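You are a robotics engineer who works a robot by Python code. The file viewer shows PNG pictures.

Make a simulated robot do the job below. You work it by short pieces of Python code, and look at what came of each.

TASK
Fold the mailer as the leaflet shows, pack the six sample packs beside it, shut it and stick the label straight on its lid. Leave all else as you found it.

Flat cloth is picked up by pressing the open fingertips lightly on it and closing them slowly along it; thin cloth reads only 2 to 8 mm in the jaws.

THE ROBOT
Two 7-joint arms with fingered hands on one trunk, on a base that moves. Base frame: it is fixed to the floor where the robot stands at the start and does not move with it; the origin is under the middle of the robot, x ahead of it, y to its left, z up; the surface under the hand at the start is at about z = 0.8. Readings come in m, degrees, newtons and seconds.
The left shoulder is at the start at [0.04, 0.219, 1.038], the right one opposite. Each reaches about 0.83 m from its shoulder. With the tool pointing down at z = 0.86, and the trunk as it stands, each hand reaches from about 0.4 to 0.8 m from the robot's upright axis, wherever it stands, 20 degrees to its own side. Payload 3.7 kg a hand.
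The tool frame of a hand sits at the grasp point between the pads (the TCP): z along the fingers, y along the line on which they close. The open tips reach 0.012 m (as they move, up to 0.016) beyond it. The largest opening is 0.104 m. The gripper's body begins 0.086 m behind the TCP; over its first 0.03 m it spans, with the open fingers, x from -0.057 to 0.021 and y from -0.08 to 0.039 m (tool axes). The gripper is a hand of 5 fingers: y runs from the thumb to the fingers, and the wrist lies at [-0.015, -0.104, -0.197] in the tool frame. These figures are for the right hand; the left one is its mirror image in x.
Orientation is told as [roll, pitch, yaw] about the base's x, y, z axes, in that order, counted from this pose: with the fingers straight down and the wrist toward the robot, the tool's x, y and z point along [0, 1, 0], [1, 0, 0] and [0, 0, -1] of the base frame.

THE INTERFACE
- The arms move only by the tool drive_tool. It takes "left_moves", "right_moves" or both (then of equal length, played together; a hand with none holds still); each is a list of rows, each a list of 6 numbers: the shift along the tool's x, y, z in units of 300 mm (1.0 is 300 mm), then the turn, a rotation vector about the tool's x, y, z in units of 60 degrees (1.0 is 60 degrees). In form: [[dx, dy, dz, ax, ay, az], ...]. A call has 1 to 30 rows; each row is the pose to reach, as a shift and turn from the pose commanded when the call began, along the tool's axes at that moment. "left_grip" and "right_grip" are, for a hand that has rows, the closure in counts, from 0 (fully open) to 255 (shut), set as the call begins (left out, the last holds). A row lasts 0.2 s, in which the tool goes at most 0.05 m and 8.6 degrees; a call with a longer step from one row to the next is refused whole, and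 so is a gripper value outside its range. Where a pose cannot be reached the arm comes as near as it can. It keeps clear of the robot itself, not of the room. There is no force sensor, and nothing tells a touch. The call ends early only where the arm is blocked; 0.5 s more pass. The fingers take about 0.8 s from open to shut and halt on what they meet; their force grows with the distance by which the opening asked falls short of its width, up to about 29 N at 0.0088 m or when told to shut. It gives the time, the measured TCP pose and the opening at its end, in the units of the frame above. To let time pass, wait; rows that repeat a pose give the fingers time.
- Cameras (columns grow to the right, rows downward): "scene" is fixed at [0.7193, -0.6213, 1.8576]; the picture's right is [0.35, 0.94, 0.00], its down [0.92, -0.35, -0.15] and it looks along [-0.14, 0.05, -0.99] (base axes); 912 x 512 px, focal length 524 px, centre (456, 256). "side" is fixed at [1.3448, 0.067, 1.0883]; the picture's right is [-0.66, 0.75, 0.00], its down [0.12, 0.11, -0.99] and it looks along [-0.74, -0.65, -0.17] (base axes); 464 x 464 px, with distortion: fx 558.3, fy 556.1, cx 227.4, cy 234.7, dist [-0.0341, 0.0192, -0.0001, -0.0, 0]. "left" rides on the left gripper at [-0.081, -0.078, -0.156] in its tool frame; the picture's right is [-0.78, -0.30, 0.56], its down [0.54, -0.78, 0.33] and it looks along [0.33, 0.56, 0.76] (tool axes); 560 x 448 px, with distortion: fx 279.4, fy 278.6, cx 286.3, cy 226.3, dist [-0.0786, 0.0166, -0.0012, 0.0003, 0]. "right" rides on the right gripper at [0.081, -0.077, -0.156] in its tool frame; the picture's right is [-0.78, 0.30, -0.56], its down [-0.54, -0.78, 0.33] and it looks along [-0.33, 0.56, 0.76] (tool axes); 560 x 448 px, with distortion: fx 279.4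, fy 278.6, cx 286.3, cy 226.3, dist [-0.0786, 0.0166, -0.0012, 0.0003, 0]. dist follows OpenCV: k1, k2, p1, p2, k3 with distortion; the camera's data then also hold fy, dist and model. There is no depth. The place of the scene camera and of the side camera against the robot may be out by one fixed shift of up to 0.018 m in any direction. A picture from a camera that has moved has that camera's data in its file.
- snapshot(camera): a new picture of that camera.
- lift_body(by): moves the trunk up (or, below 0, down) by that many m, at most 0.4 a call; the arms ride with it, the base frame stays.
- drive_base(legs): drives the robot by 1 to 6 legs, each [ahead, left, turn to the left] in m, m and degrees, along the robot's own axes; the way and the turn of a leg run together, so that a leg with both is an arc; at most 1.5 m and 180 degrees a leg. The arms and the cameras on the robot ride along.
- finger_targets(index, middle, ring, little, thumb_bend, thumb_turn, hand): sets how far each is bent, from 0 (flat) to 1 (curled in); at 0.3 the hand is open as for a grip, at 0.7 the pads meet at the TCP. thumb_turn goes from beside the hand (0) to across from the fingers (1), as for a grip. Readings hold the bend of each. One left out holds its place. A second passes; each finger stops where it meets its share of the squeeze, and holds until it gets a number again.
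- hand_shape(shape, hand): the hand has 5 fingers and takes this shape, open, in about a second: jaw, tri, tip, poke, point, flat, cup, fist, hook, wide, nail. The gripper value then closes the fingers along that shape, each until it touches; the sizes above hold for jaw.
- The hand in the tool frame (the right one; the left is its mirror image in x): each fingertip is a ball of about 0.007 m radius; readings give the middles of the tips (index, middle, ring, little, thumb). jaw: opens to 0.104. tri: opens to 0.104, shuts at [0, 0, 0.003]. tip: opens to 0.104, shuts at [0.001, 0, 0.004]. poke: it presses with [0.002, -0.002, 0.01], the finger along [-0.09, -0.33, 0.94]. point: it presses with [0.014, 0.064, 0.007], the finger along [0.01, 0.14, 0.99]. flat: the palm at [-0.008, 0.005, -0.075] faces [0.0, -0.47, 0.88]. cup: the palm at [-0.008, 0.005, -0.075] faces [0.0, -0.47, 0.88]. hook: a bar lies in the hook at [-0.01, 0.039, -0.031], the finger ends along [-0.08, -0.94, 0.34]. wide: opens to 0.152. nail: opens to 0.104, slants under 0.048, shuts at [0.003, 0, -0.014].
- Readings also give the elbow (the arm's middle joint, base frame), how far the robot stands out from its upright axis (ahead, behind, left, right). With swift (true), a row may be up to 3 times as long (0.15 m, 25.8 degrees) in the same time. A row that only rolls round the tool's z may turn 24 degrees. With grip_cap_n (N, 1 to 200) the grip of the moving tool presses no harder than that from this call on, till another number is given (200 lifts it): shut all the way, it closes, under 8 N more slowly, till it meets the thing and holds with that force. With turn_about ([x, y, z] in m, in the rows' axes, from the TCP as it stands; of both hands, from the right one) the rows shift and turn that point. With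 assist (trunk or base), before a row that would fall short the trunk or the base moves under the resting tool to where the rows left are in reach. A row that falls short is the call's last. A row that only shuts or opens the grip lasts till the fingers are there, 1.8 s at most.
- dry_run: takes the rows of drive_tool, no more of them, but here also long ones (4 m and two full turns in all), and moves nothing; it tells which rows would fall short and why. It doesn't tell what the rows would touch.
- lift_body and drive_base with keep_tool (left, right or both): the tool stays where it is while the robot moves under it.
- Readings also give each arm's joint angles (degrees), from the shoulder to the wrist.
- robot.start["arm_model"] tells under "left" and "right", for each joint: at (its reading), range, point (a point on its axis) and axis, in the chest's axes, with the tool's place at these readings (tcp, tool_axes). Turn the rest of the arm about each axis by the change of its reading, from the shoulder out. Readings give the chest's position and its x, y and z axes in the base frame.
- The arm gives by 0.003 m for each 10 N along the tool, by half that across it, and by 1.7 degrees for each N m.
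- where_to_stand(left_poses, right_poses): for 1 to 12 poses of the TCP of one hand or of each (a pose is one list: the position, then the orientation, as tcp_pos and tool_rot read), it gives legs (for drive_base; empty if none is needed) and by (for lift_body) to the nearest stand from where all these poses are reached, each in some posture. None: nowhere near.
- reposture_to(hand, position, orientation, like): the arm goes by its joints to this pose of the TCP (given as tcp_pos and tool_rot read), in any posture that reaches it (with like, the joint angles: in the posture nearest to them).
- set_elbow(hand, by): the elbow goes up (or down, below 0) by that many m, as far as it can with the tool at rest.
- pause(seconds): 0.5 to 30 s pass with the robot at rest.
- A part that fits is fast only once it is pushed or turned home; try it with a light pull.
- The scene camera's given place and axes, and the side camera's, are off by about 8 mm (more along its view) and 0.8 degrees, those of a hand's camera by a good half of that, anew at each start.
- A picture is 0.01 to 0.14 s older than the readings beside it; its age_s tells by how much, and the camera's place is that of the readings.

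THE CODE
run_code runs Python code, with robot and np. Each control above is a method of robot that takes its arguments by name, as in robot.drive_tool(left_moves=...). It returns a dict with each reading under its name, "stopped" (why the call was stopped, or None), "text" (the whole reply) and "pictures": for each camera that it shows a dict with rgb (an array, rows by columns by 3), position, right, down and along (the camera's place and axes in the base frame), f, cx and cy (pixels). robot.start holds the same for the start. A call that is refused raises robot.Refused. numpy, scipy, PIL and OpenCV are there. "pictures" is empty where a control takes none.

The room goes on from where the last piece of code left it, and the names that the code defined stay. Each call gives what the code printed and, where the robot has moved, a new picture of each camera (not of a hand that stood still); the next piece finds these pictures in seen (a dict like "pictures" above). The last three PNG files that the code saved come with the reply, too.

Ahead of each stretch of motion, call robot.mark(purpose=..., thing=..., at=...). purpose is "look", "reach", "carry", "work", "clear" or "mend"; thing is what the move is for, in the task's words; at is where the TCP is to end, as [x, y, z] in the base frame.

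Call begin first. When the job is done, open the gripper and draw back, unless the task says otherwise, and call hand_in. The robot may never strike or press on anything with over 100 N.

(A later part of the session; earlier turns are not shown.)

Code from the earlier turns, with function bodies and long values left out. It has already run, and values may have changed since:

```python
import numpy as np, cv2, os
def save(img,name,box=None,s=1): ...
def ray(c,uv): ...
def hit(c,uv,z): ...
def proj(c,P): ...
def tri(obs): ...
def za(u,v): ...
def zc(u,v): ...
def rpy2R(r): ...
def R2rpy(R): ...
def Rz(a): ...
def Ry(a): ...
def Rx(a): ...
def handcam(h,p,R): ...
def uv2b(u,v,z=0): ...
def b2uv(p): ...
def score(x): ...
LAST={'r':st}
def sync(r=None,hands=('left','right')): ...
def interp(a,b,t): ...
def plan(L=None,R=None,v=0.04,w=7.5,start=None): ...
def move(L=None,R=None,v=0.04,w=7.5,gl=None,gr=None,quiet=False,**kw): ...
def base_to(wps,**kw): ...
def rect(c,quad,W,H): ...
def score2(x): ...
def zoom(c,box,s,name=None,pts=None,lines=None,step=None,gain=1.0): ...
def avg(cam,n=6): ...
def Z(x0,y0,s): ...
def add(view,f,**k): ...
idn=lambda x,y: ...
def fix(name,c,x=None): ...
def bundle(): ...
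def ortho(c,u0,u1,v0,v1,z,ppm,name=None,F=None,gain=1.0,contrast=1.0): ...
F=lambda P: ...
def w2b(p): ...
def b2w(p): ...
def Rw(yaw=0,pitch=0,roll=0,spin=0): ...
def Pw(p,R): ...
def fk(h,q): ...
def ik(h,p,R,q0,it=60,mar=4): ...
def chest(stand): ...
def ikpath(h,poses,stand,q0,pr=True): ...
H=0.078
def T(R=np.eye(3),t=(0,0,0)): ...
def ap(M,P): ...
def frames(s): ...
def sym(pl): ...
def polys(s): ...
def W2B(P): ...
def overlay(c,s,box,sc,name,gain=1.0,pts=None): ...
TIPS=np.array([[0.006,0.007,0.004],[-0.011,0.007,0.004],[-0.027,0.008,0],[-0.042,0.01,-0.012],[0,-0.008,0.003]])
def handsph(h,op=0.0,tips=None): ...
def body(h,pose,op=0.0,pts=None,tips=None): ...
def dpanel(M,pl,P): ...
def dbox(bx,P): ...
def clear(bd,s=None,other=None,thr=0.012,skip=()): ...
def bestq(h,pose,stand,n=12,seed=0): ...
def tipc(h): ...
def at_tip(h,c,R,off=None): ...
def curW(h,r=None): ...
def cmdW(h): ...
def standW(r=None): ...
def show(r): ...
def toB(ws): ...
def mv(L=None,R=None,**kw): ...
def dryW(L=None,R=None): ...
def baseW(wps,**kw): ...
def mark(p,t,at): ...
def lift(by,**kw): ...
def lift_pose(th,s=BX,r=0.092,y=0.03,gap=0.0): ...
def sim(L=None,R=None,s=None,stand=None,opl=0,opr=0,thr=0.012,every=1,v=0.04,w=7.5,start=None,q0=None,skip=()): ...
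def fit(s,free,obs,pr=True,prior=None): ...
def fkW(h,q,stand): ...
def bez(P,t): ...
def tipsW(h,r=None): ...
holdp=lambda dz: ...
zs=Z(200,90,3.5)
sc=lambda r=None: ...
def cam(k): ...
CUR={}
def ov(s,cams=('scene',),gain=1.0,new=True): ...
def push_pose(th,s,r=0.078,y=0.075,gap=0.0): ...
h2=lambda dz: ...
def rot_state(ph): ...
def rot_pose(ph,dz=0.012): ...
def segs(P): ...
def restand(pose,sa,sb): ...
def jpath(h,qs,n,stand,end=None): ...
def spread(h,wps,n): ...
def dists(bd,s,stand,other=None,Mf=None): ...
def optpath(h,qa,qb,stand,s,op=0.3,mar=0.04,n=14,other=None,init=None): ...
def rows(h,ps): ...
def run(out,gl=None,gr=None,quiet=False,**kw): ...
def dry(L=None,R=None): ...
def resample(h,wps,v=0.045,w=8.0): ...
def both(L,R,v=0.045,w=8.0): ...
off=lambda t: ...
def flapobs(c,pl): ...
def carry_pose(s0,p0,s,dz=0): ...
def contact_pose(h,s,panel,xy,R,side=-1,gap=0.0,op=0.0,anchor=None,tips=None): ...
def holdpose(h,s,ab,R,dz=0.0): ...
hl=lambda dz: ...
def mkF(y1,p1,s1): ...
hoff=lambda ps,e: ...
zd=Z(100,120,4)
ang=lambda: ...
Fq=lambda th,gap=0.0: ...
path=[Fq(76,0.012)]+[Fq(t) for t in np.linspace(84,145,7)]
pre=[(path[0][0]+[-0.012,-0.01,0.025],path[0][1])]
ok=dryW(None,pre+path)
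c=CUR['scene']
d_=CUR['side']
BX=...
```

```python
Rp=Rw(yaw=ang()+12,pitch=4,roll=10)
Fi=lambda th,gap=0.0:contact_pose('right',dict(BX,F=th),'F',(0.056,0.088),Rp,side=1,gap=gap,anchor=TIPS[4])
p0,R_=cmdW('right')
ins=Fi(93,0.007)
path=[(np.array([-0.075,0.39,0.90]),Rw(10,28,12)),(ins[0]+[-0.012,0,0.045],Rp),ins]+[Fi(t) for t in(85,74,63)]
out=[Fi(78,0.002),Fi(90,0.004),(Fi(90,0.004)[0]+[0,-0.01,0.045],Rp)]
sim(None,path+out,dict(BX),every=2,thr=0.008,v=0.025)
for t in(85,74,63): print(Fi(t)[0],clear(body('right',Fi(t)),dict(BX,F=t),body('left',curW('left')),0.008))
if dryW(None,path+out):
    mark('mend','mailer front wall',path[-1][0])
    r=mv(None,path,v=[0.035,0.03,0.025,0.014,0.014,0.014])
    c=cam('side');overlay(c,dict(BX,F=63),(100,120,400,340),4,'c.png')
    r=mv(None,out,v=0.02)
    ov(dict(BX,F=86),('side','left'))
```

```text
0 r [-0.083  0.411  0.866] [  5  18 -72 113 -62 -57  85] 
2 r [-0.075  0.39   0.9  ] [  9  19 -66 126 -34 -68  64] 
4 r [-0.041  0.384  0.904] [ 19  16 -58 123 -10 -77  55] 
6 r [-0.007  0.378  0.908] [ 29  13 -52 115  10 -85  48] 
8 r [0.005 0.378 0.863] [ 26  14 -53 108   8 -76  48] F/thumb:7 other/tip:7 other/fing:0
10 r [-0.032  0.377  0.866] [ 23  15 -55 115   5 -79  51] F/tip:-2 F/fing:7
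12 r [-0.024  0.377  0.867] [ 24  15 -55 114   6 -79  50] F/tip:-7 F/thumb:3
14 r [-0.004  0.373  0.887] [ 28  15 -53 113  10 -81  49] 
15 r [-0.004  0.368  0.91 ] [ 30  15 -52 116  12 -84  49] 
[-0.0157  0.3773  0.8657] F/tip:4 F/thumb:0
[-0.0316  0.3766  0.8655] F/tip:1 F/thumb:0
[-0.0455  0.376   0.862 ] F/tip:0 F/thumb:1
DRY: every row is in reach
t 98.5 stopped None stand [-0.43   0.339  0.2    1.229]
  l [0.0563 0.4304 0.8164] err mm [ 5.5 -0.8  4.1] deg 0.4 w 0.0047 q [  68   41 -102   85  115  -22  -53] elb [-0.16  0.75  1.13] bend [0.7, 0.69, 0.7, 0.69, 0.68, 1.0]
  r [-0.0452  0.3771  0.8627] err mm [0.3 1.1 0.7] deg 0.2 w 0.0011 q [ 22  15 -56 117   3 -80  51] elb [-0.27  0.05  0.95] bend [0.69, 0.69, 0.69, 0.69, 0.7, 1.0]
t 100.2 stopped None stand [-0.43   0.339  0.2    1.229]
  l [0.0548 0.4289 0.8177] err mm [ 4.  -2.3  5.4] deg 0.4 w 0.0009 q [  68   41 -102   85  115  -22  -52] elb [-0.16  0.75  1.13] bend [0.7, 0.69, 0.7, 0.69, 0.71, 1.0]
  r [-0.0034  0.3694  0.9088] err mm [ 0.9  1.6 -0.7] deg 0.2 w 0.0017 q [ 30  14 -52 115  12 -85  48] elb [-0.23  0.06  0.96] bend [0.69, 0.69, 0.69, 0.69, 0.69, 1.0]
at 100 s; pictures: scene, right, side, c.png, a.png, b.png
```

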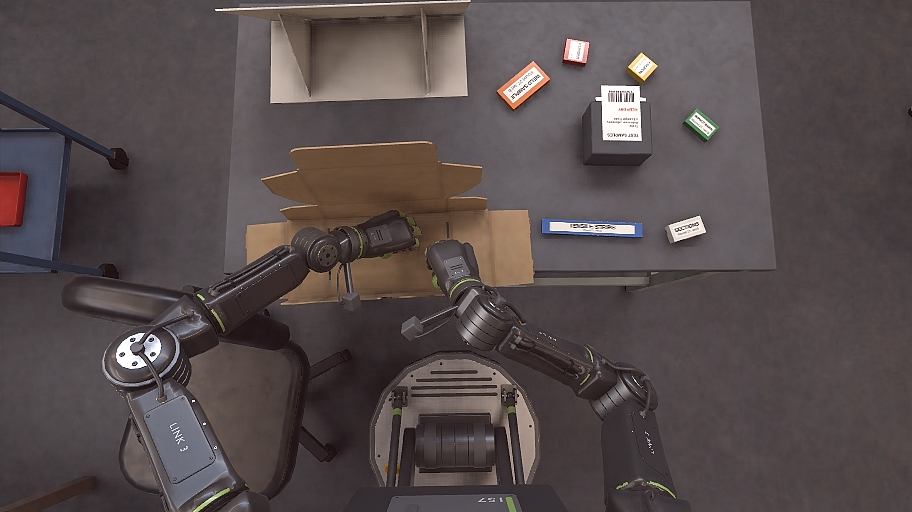

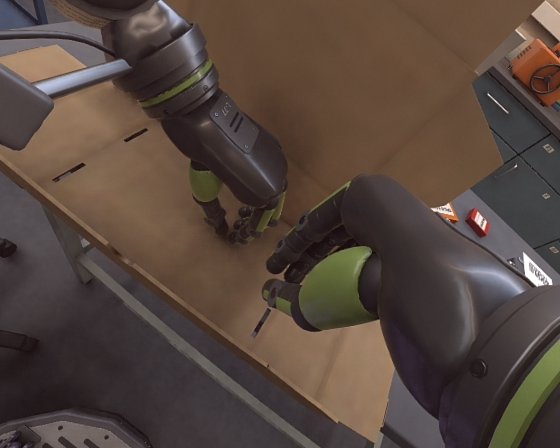

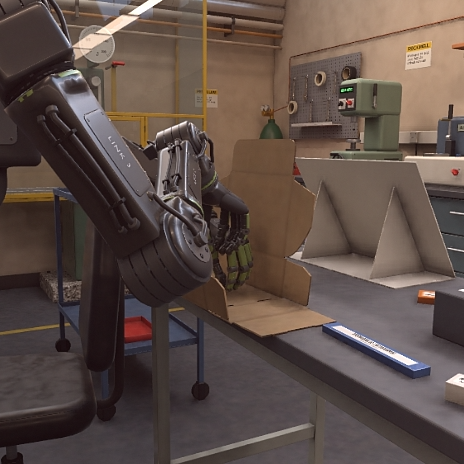

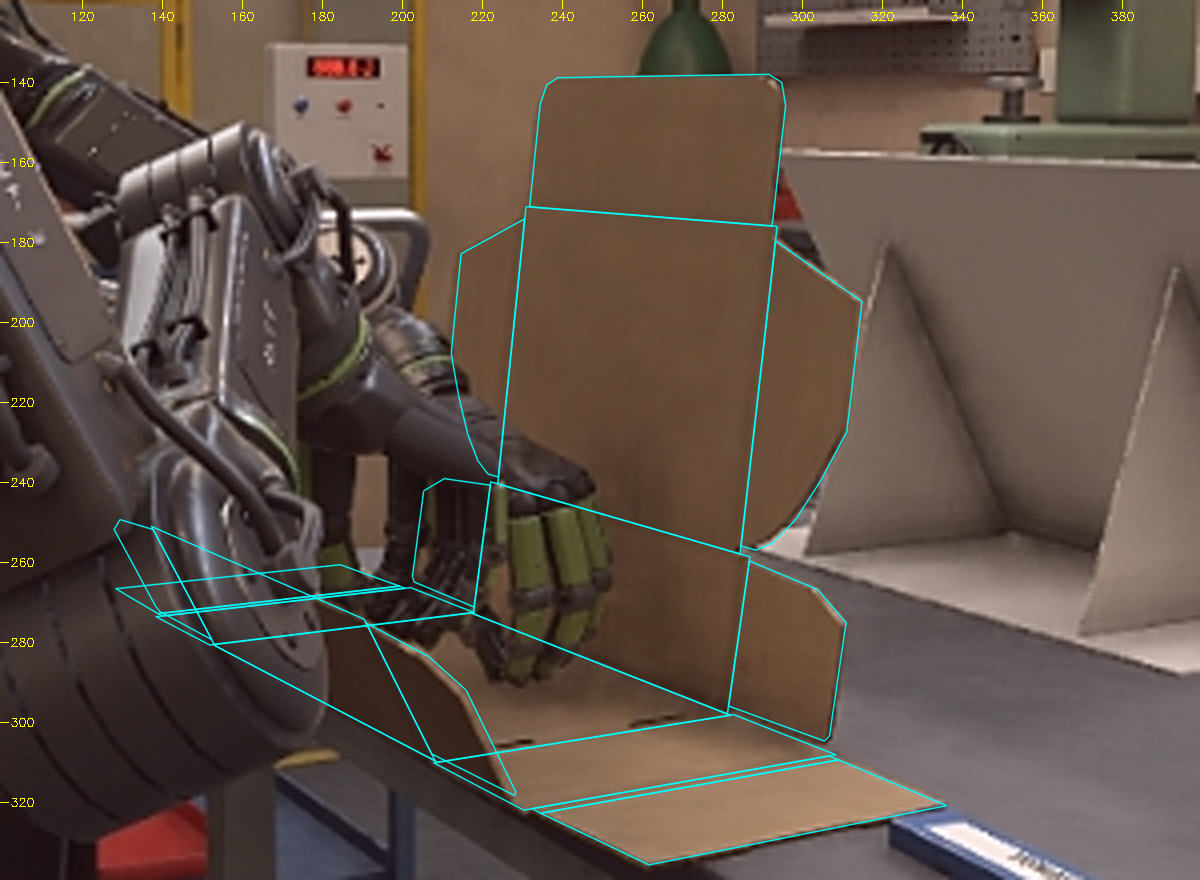

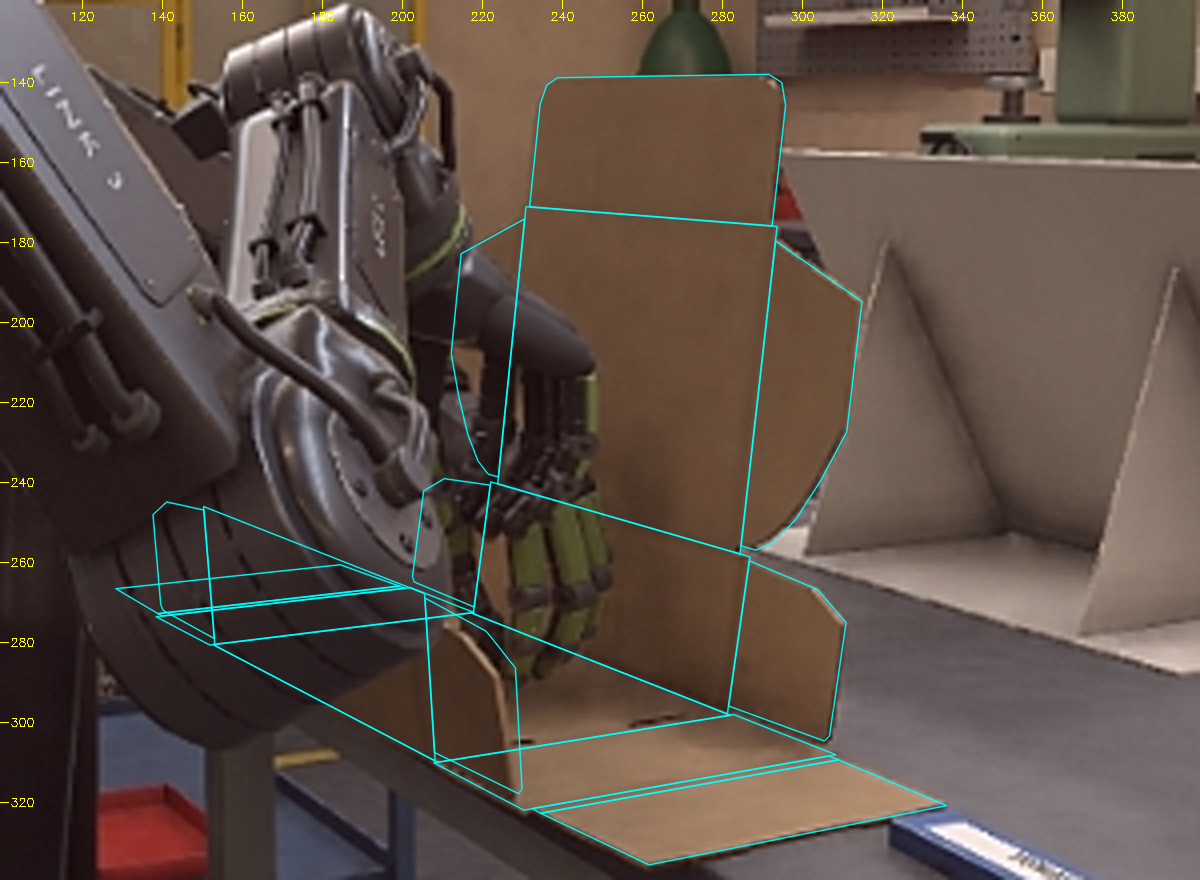

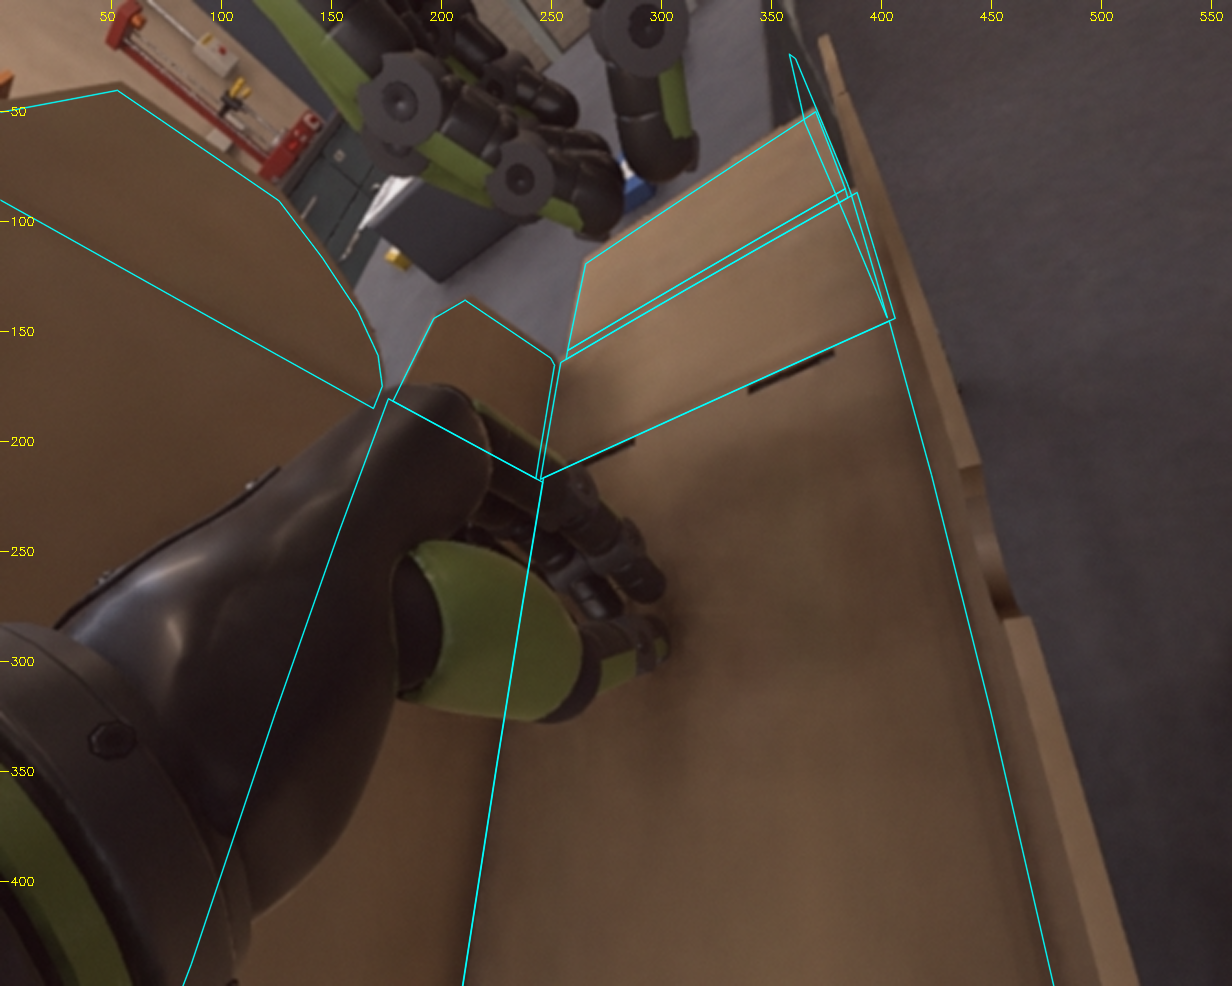

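```python
BX['F']=78.5
def earF(h,th,gap=0.0,s=None):
    n='R' if h=='right' else 'L';g=1 if h=='right' else -1;s=dict(s or BX);s['eF'+n]=th
    return contact_pose(h,s,'eF'+n,(0.052,-g*0.034),Rw(yaw=ang()+g*(14+0.62*th),pitch=34-0.05*th,roll=g*4),gap=gap,anchor=TIPS[0]*np.array([g,1,1]))
def earK(h,th,gap=0.0,s=None):
    n='R' if h=='right' else 'L';g=1 if h=='right' else -1;s=dict(s or BX);s['eK'+n]=th
    k=lambda v:np.interp(th,[0,45,90,140],v)
    return contact_pose(h,s,'eK'+n,(k([0.064,0.061,0.058,0.058]),g*0.032),Rw(yaw=ang()+g*k([62,60,48,25]),pitch=k([22,22,20,22]),roll=g*k([24,16,8,4])),gap=gap,anchor=TIPS[0]*np.array([g,1,1]))
HL=lambda dz:holdpose('left',BX,(0.008,0.05),Rw(yaw=ang()-85,pitch=3),dz+0.003)
stand=standW();q=LAST['r']['right_joint angles']
(ql,e,pl),=ikpath('left',[HL(0)],stand,LAST['r']['left_joint angles']);bl=body('left',HL(0),0.7,pl);print(clear(bl,BX,None,0.02))
for nm,f,s0 in(('eFR',earF,dict(BX,F=84)),('eKR',earK,dict(BX,eFR=90,F=84))):
    for th in(0,25,50,75,100,120,138):
        ps=f('right',th,s=s0);(q,e,pr),=ikpath('right',[ps],stand,q);print('      ',nm,th,clear(body('right',ps,0,pr),dict(s0,**{nm:th}),bl,0.012))
```

```text
[0.048 0.517 0.819] err 0.000 [ 67  46 -95  79 119 -44 -71] elb [-0.18  0.77  1.13] wr [0.05 0.63 1.01]
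table/tip:1 base/tip:-1
[-0.054  0.277  0.836] err 0.000 [ -6  34 -49 121 -43 -40  70] elb [-0.4  -0.04  0.96] wr [-0.23  0.19  0.94]
       eFR 0 eFR/tip:0 eFR/fing:0
[-0.027  0.277  0.839] err 0.000 [  9  44 -55 116 -23 -26  64] elb [-0.34 -0.09  1.  ] wr [-0.18  0.15  0.95]
       eFR 25 eFR/tip:1 eFR/fing:0
[-0.002  0.29   0.842] err 0.000 [ 32  49 -73 108  -4 -10  57] elb [-0.27 -0.1   1.04] wr [-0.11  0.13  0.95]
       eFR 50 eFR/tip:0 eFR/fing:0
[0.014 0.309 0.843] err 0.000 [ 57  45 -98  96   6   7  57] elb [-0.19 -0.09  1.1 ] wr [-0.05  0.13  0.96]
       eFR 75 eFR/tip:0 eFR/fing:0
[0.02  0.333 0.844] err 0.000 [  71   35 -112   84    4   24   63] elb [-0.14 -0.04  1.13] wr [0.01 0.14 0.96]
       eFR 100 eFR/tip:0 eFR/fing:0
[0.017 0.352 0.844] err 0.000 [  73   27 -115   73   -3   38   68] elb [-0.11 -0.01  1.14] wr [0.05 0.17 0.97]
       eFR 120 eFR/tip:0 eFR/fing:0
[0.01  0.367 0.843] err 0.000 [  73   20 -115   64   -9   50   70] elb [-0.1   0.03  1.13] wr [0.08 0.19 0.97]
       eFR 138 eFR/tip:0 eFR/fing:1
[0.147 0.272 0.834] err 0.004 [ 64   7 -99   8 -14  73  92] elb [-0.11  0.1   1.09] wr [0.16 0.09 0.96]
       eKR 0 eKR/tip:0 eKR/fing:3
[0.12  0.275 0.838] err 0.000 [ 66  26 -99  49 -17  48  96] elb [-0.12  0.    1.11] wr [0.12 0.09 0.97]
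       eKR 25 eKR/tip:0 eKR/fing:2
[0.097 0.289 0.842] err 0.000 [  67   33 -101   68  -21   31   99] elb [-0.14 -0.04  1.12] wr [0.07 0.11 0.98]
       eKR 50 eKR/tip:0 eKR/fing:0
[0.081 0.309 0.845] err 0.000 [  71   36 -108   83  -24    9  107] elb [-0.14 -0.05  1.14] wr [0.03 0.14 0.99]
       eKR 75 eKR/tip:0 eKR/fing:0
[0.074 0.333 0.846] err 0.000 [  77   32 -119   92  -19  -13  111] elb [-0.12 -0.03  1.16] wr [-0.01  0.19  0.99]
       eKR 100 eKR/tip:1 eKR/fing:0
[0.076 0.355 0.845] err 0.000 [  76   27 -119   96  -11  -30  108] elb [-0.11 -0.01  1.15] wr [-0.04  0.23  0.99]
       eKR 120 eKR/tip:0 eKR/fing:0 eFR/thumb:4
[0.083 0.372 0.844] err 0.000 [  73   22 -116   96   -6  -43  106] elb [-0.1   0.02  1.14] wr [-0.05  0.27  0.99]
       eKR 138 eKR/tip:0 eKR/fing:0 eFR/thumb:0
at 100 s; pictures: none, as the robot has not moved
```

```python
def earF(h,th,gap=0.0,s=None):
    n='R' if h=='right' else 'L';g=1 if h=='right' else -1;s=dict(s or BX);s['eF'+n]=th
    return contact_pose(h,s,'eF'+n,(0.052,-g*0.032),Rw(yaw=ang()+g*(14+0.55*th),pitch=32-0.06*th,roll=g*(4+0.05*th)),gap=gap,anchor=TIPS[0]*np.array([g,1,1]))
def press(h,ab,yaw,force=0.0065,s=None,roll=0):
    "pose that sets the present fingertips level on the base and presses"
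    tp=np.array(LAST['r'][h+'_fingertips']);f=tp[:2].mean(0);t=tp[4]
    pit=np.degrees(np.arctan2(f[2]-t[2],f[1]-t[1]));R=Rw(yaw=yaw,pitch=pit,roll=roll)
    c_=ap(frames(s or BX)['base'],[ab[0],ab[1],0])[0];w=tp@R.T;p=c_-R@np.array([0,0,0.004]);p[2]=0.8130-force-w[:,2].min();return (p,R)
def errW(h): return curW(h)[0]-cmdW(h)[0]
e_=earF('right',0,0.008);pl_,Rl_=cmdW('left')
Lw=[(pl_+[0,0.004,0.024],Rl_),HL(0.016),HL(0.012)]
Rww=[(np.array([-0.06,0.33,0.905]),Rw(14,18,8)),(e_[0]+[-0.018,0.01,0.03],e_[1]),e_]
mark('reach','mailer ear',e_[0])
mv([Lw[0]],[Rww[0]],v=0.035,quiet=True)
r=mv(Lw[1:],Rww[1:],gl=70,v=0.03)
el=errW('left');hp=hoff(press('left',(0.008,0.05),ang()-85),el)
r=mv([hp],v=0.008);print(tipsW('left'))
s0=dict(BX,F=86)
path=[earF('right',t,s=dict(BX,F=np.interp(t,[0,30,100,138],[80,90,88,80]))) for t in np.linspace(0,139,13)]
if dryW(None,path):
    mark('work','mailer ear',path[-1][0])
    r=mv(None,path,v=0.025,w=8.4)
    ov(dict(BX,F=80,eFR=136),('scene','side','left'))
```

```text
t 103.9 stopped None stand [-0.43   0.339  0.2    1.229]
  l [0.0502 0.5149 0.8293] err mm [ 2.  -2.2 -2.1] deg 0.6 w 0.0764 q [ 70  46 -98  80 122 -43 -72] elb [-0.17  0.77  1.15] bend [0.41, 0.41, 0.41, 0.43, 0.4, 0.99]
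  r [-0.068   0.2762  0.8299] err mm [ 0.7 -0.7 -0.6] deg 0.2 w 0.0017 q [  0  38 -58 122 -43 -46  75] elb [-0.38 -0.06  0.97] bend [0.69, 0.69, 0.69, 0.69, 0.69, 1.0]
t 105.0 stopped None stand [-0.431  0.338  0.2    1.229]
  l [0.0504 0.5159 0.8157] err mm [ 4.2 -3.3  3.4] deg 0.3 w 0.0763 q [  70   45 -100   78  119  -43  -70] elb [-0.17  0.77  1.14] bend [0.41, 0.41, 0.41, 0.43, 0.4, 0.98]
  r [-0.0684  0.2757  0.8298] err mm [ 0.3 -1.2 -0.7] deg 0.2 w 0.0017 q [  0  38 -58 122 -43 -46  75] elb [-0.38 -0.06  0.97] bend [0.69, 0.69, 0.69, 0.69, 0.69, 1.0]
[[0.0499 0.4701 0.8123]
 [0.0671 0.4736 0.8129]
 [0.0826 0.4754 0.8164]
 [0.0975 0.4785 0.8298]
 [0.0436 0.5628 0.8119]]
DRY: every row is in reach
t 108.1 stopped None stand [-0.429  0.339  0.2    1.228]
  l [0.0507 0.5162 0.816 ] err mm [ 4.6 -3.   3.7] deg 0.1 w 0.0763 q [  70   45 -100   79  119  -42  -69] elb [-0.17  0.77  1.14] bend [0.42, 0.42, 0.41, 0.43, 0.4, 0.99]
  r [0.0069 0.3659 0.8431] err mm [ 0.7 -0.7 -0.1] deg 0.4 w 0.0008 q [  79   19 -124   68    2   44   74] elb [-0.1   0.03  1.16] bend [0.7, 0.69, 0.69, 0.69, 0.69, 1.0]
at 108 s; pictures: scene, right, left, side, a.png, b.png, c.png
```

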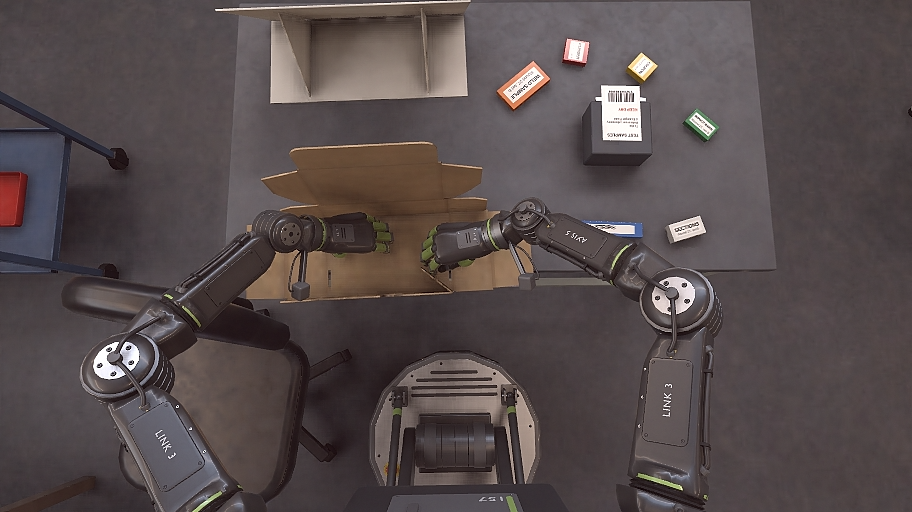

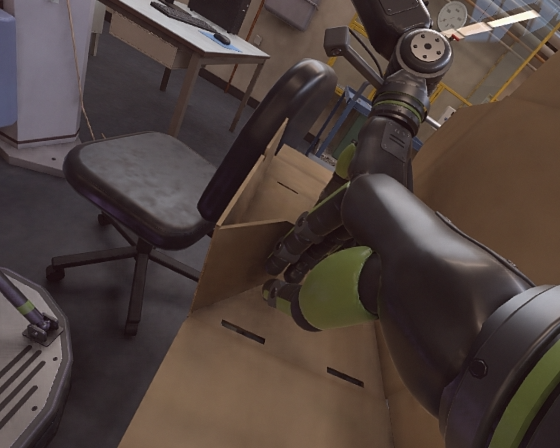

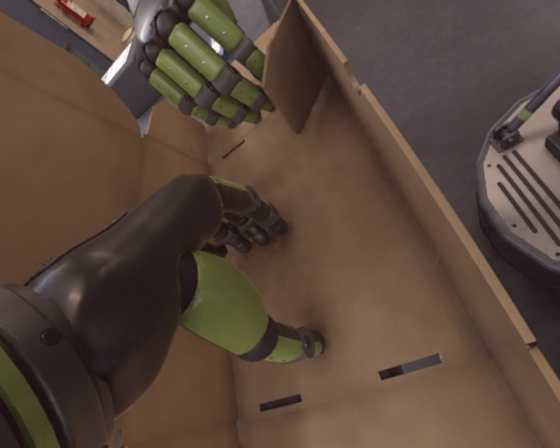

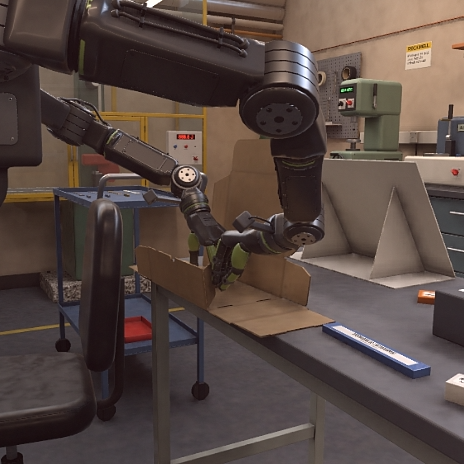

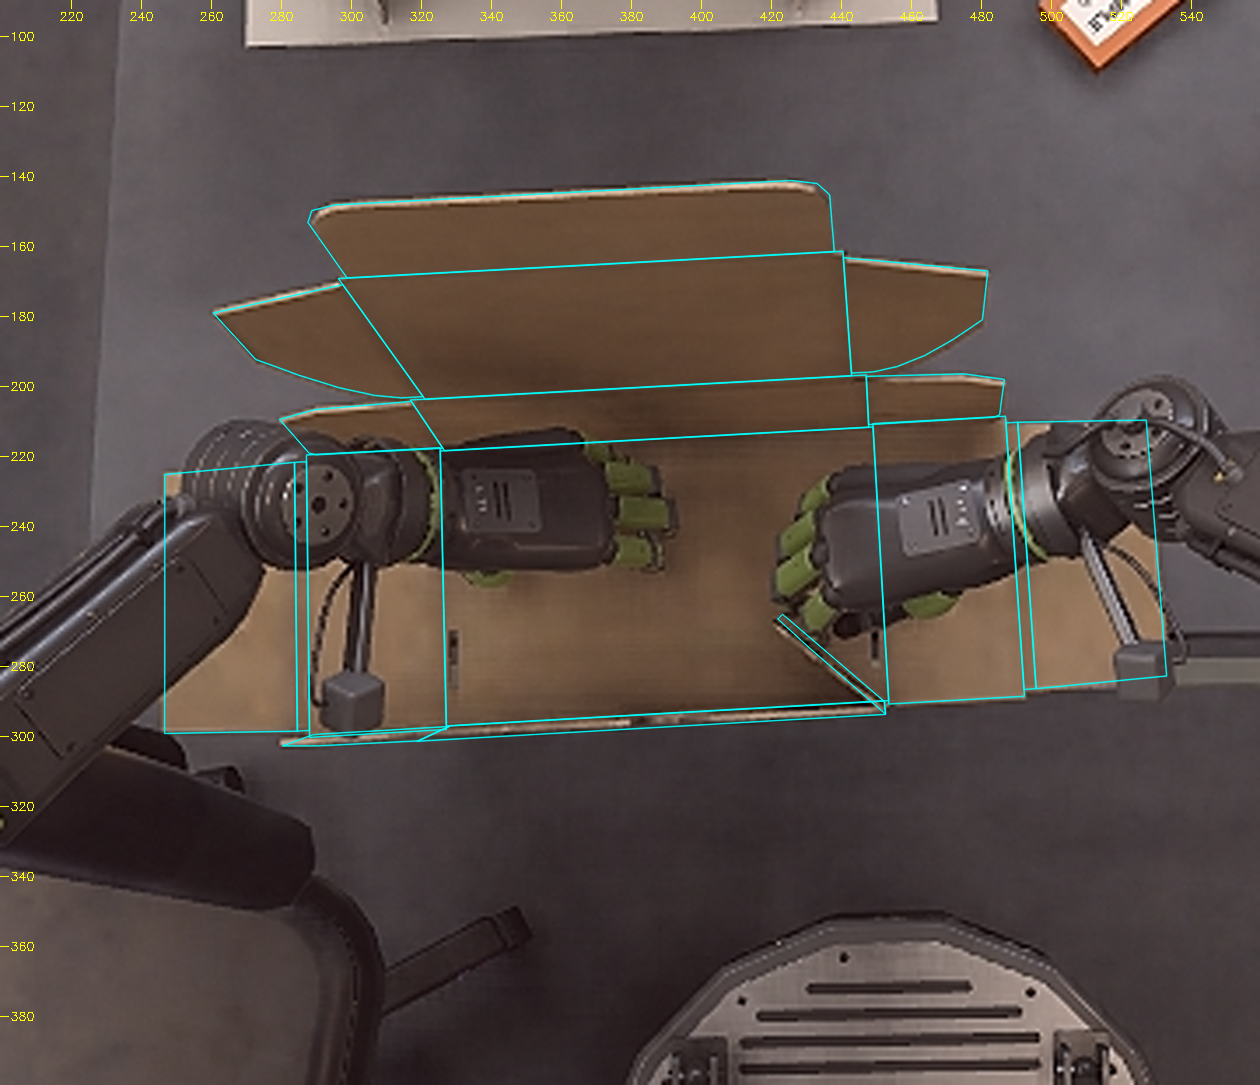

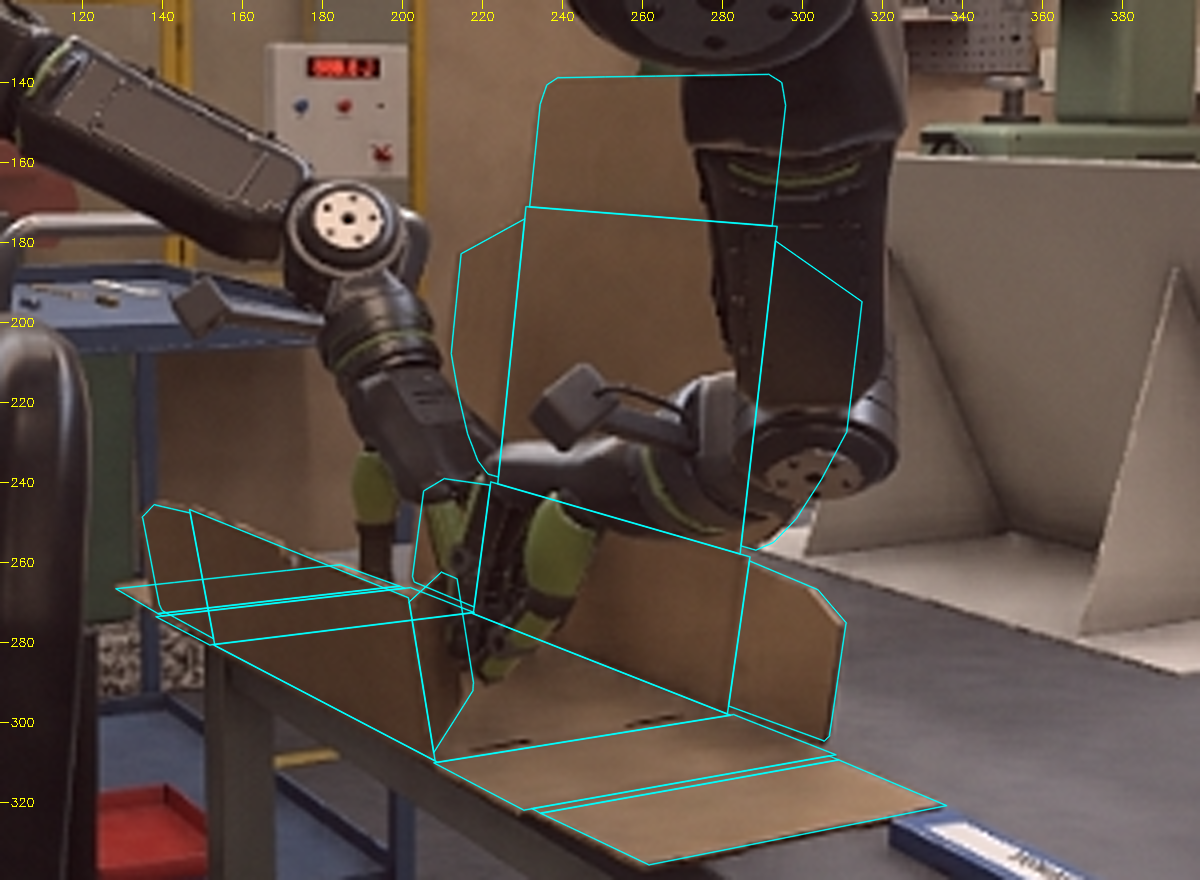

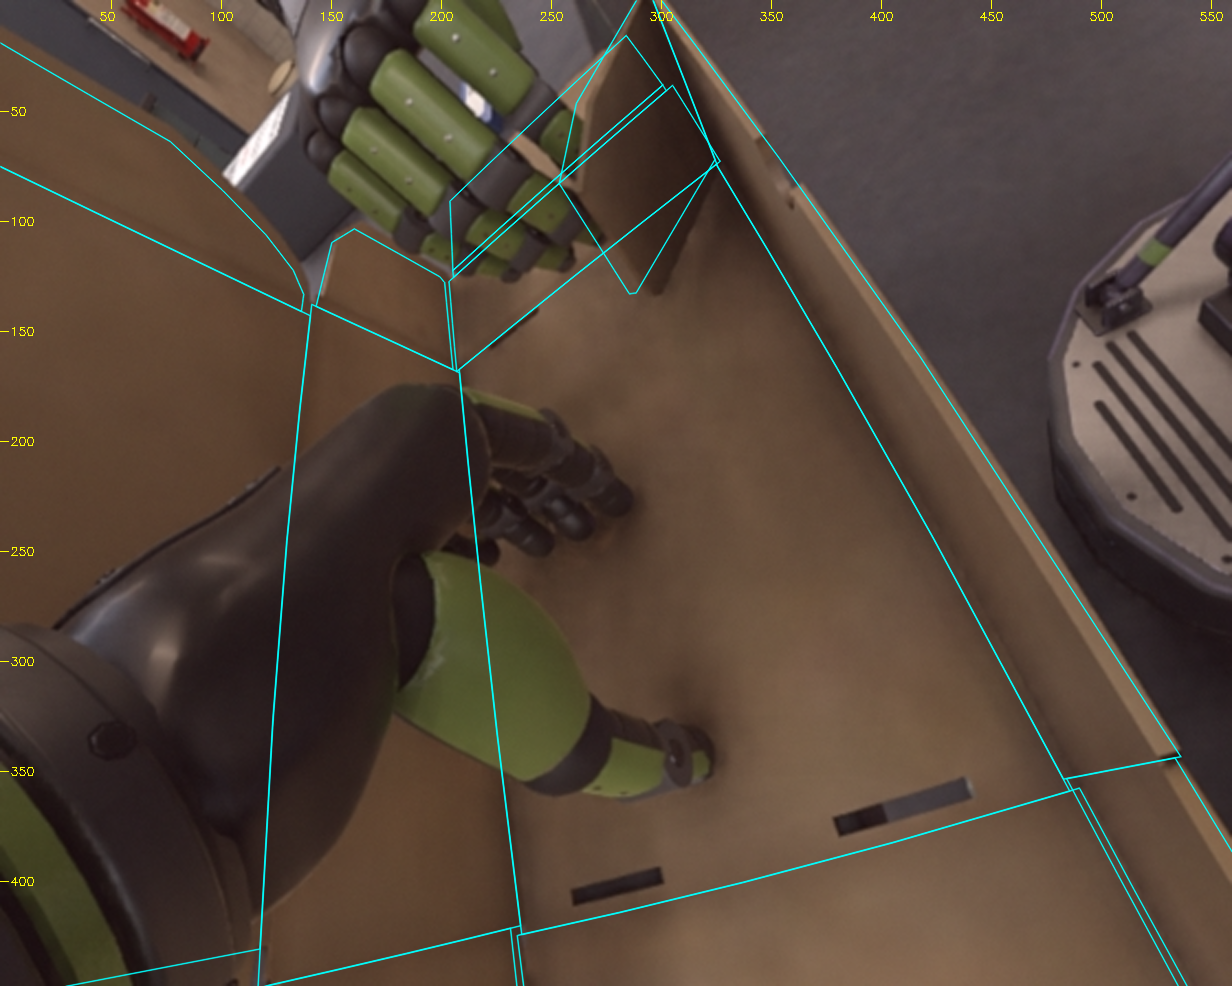

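```python
def earK(h,th,gap=0.0,s=None):
    n='R' if h=='right' else 'L';g=1 if h=='right' else -1;s=dict(s or BX);s['eK'+n]=th
    k=lambda v:np.interp(th,[0,45,90,140],v)
    return contact_pose(h,s,'eK'+n,(k([0.063,0.060,0.056,0.054]),g*0.032),Rw(yaw=ang()+g*k([48,52,48,38]),pitch=k([18,18,16,12]),roll=g*k([27,18,10,8])),gap=gap,anchor=TIPS[0]*np.array([g,1,1]))
BX.update(F=81,eFR=94)
k0=earK('right',0,0.006)
rel=[earF('right',t,g) for t,g in((122,0.001),(104,0.003),(88,0.012))]
way=[(np.array([0.06,0.25,0.845]),Rw(55,22,18)),(np.array([0.11,0.222,0.838]),k0[1]),(k0[0]+[0.004,-0.03,0],k0[1]),k0]
fold=[earK('right',t,s=dict(BX,K=np.interp(t,[0,30,100,138],[82,90,88,80]))) for t in np.linspace(0,137,13)]
q=sim(None,rel+way,BX,every=2,thr=0.012,opl=0.7)
q=sim(None,fold,lambda f:dict(BX,eKR=137*f,K=np.interp(137*f,[0,30,100,138],[82,90,88,80])),every=2,thr=0.012,opl=0.7,start=dict(left=cmdW('left'),right=k0),q0=q)
ok=dryW(None,rel+way+fold)
if ok:
    mark('reach','mailer ear',k0[0])
    r=mv(None,rel+way,v=0.03,w=8.4)
    ov(BX,('scene','left','right'))
```

```text
0 r [0.01  0.359 0.844] [  77   24 -121   72   -1   39   75] eFR/tip:-8 eFR/thumb:1
2 r [0.016 0.342 0.844] [  74   31 -115   81   -3   28   76] eFR/tip:-5 eFR/fing:-6
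4 r [0.017 0.321 0.844] [  69   39 -110   89   -3   17   75] eFR/tip:5 eFR/fing:5
6 r [0.038 0.279 0.845] [  69   43 -109   87   -2   18   79] 
8 r [0.085 0.236 0.841] [  72   39 -112   70   -2   33   93] 
10 r [0.134 0.233 0.835] [  70   29 -109   47   -4   47  100] 
12 r [0.154 0.273 0.833] [  68   20 -107   37   -7   49  103] eKR/tip:6
0 r [0.148 0.273 0.834] [  68   22 -106   41   -8   47  103] eKR/tip:0 eKR/fing:9
2 r [0.117 0.275 0.837] [  69   31 -106   60  -14   34  104] eKR/tip:0 eKR/fing:6
4 r [0.095 0.286 0.837] [  70   34 -107   72  -19   24  106] eKR/tip:0 eKR/fing:3
6 r [0.08  0.304 0.838] [  74   34 -113   82  -23   11  112] eKR/tip:0 eKR/fing:0
8 r [0.074 0.322 0.84 ] [  80   31 -122   87  -21   -2  116] dR/fing:11 eKR/tip:2 eKR/fing:0
10 r [0.075 0.343 0.843] [  85   25 -127   90   -8  -11  112] dR/fing:7 eKR/tip:3 eKR/fing:0
12 r [0.085 0.364 0.846] [  86   20 -127   89    8  -17  103] K/tip:9 K/fing:7 dR/fing:5 eKR/tip:3 eKR/fing:0
DRY: every row is in reach
t 111.5 stopped None stand [-0.429  0.339  0.2    1.228]
  l [0.0508 0.5163 0.8159] err mm [ 4.6 -2.9  3.6] deg 0.1 w 0.0744 q [  70   45 -100   79  119  -42  -69] elb [-0.17  0.77  1.14] bend [0.41, 0.42, 0.41, 0.42, 0.41, 0.99]
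  r [0.1549 0.276  0.8315] err mm [ 0.7  2.7 -1.3] deg 0.4 w 0.0014 q [  72   17 -124   35   13   50   96] elb [-0.11  0.04  1.13] bend [0.69, 0.69, 0.69, 0.69, 0.69, 1.0]
at 112 s; pictures: scene, right, side, a.png, b.png, c.png
```

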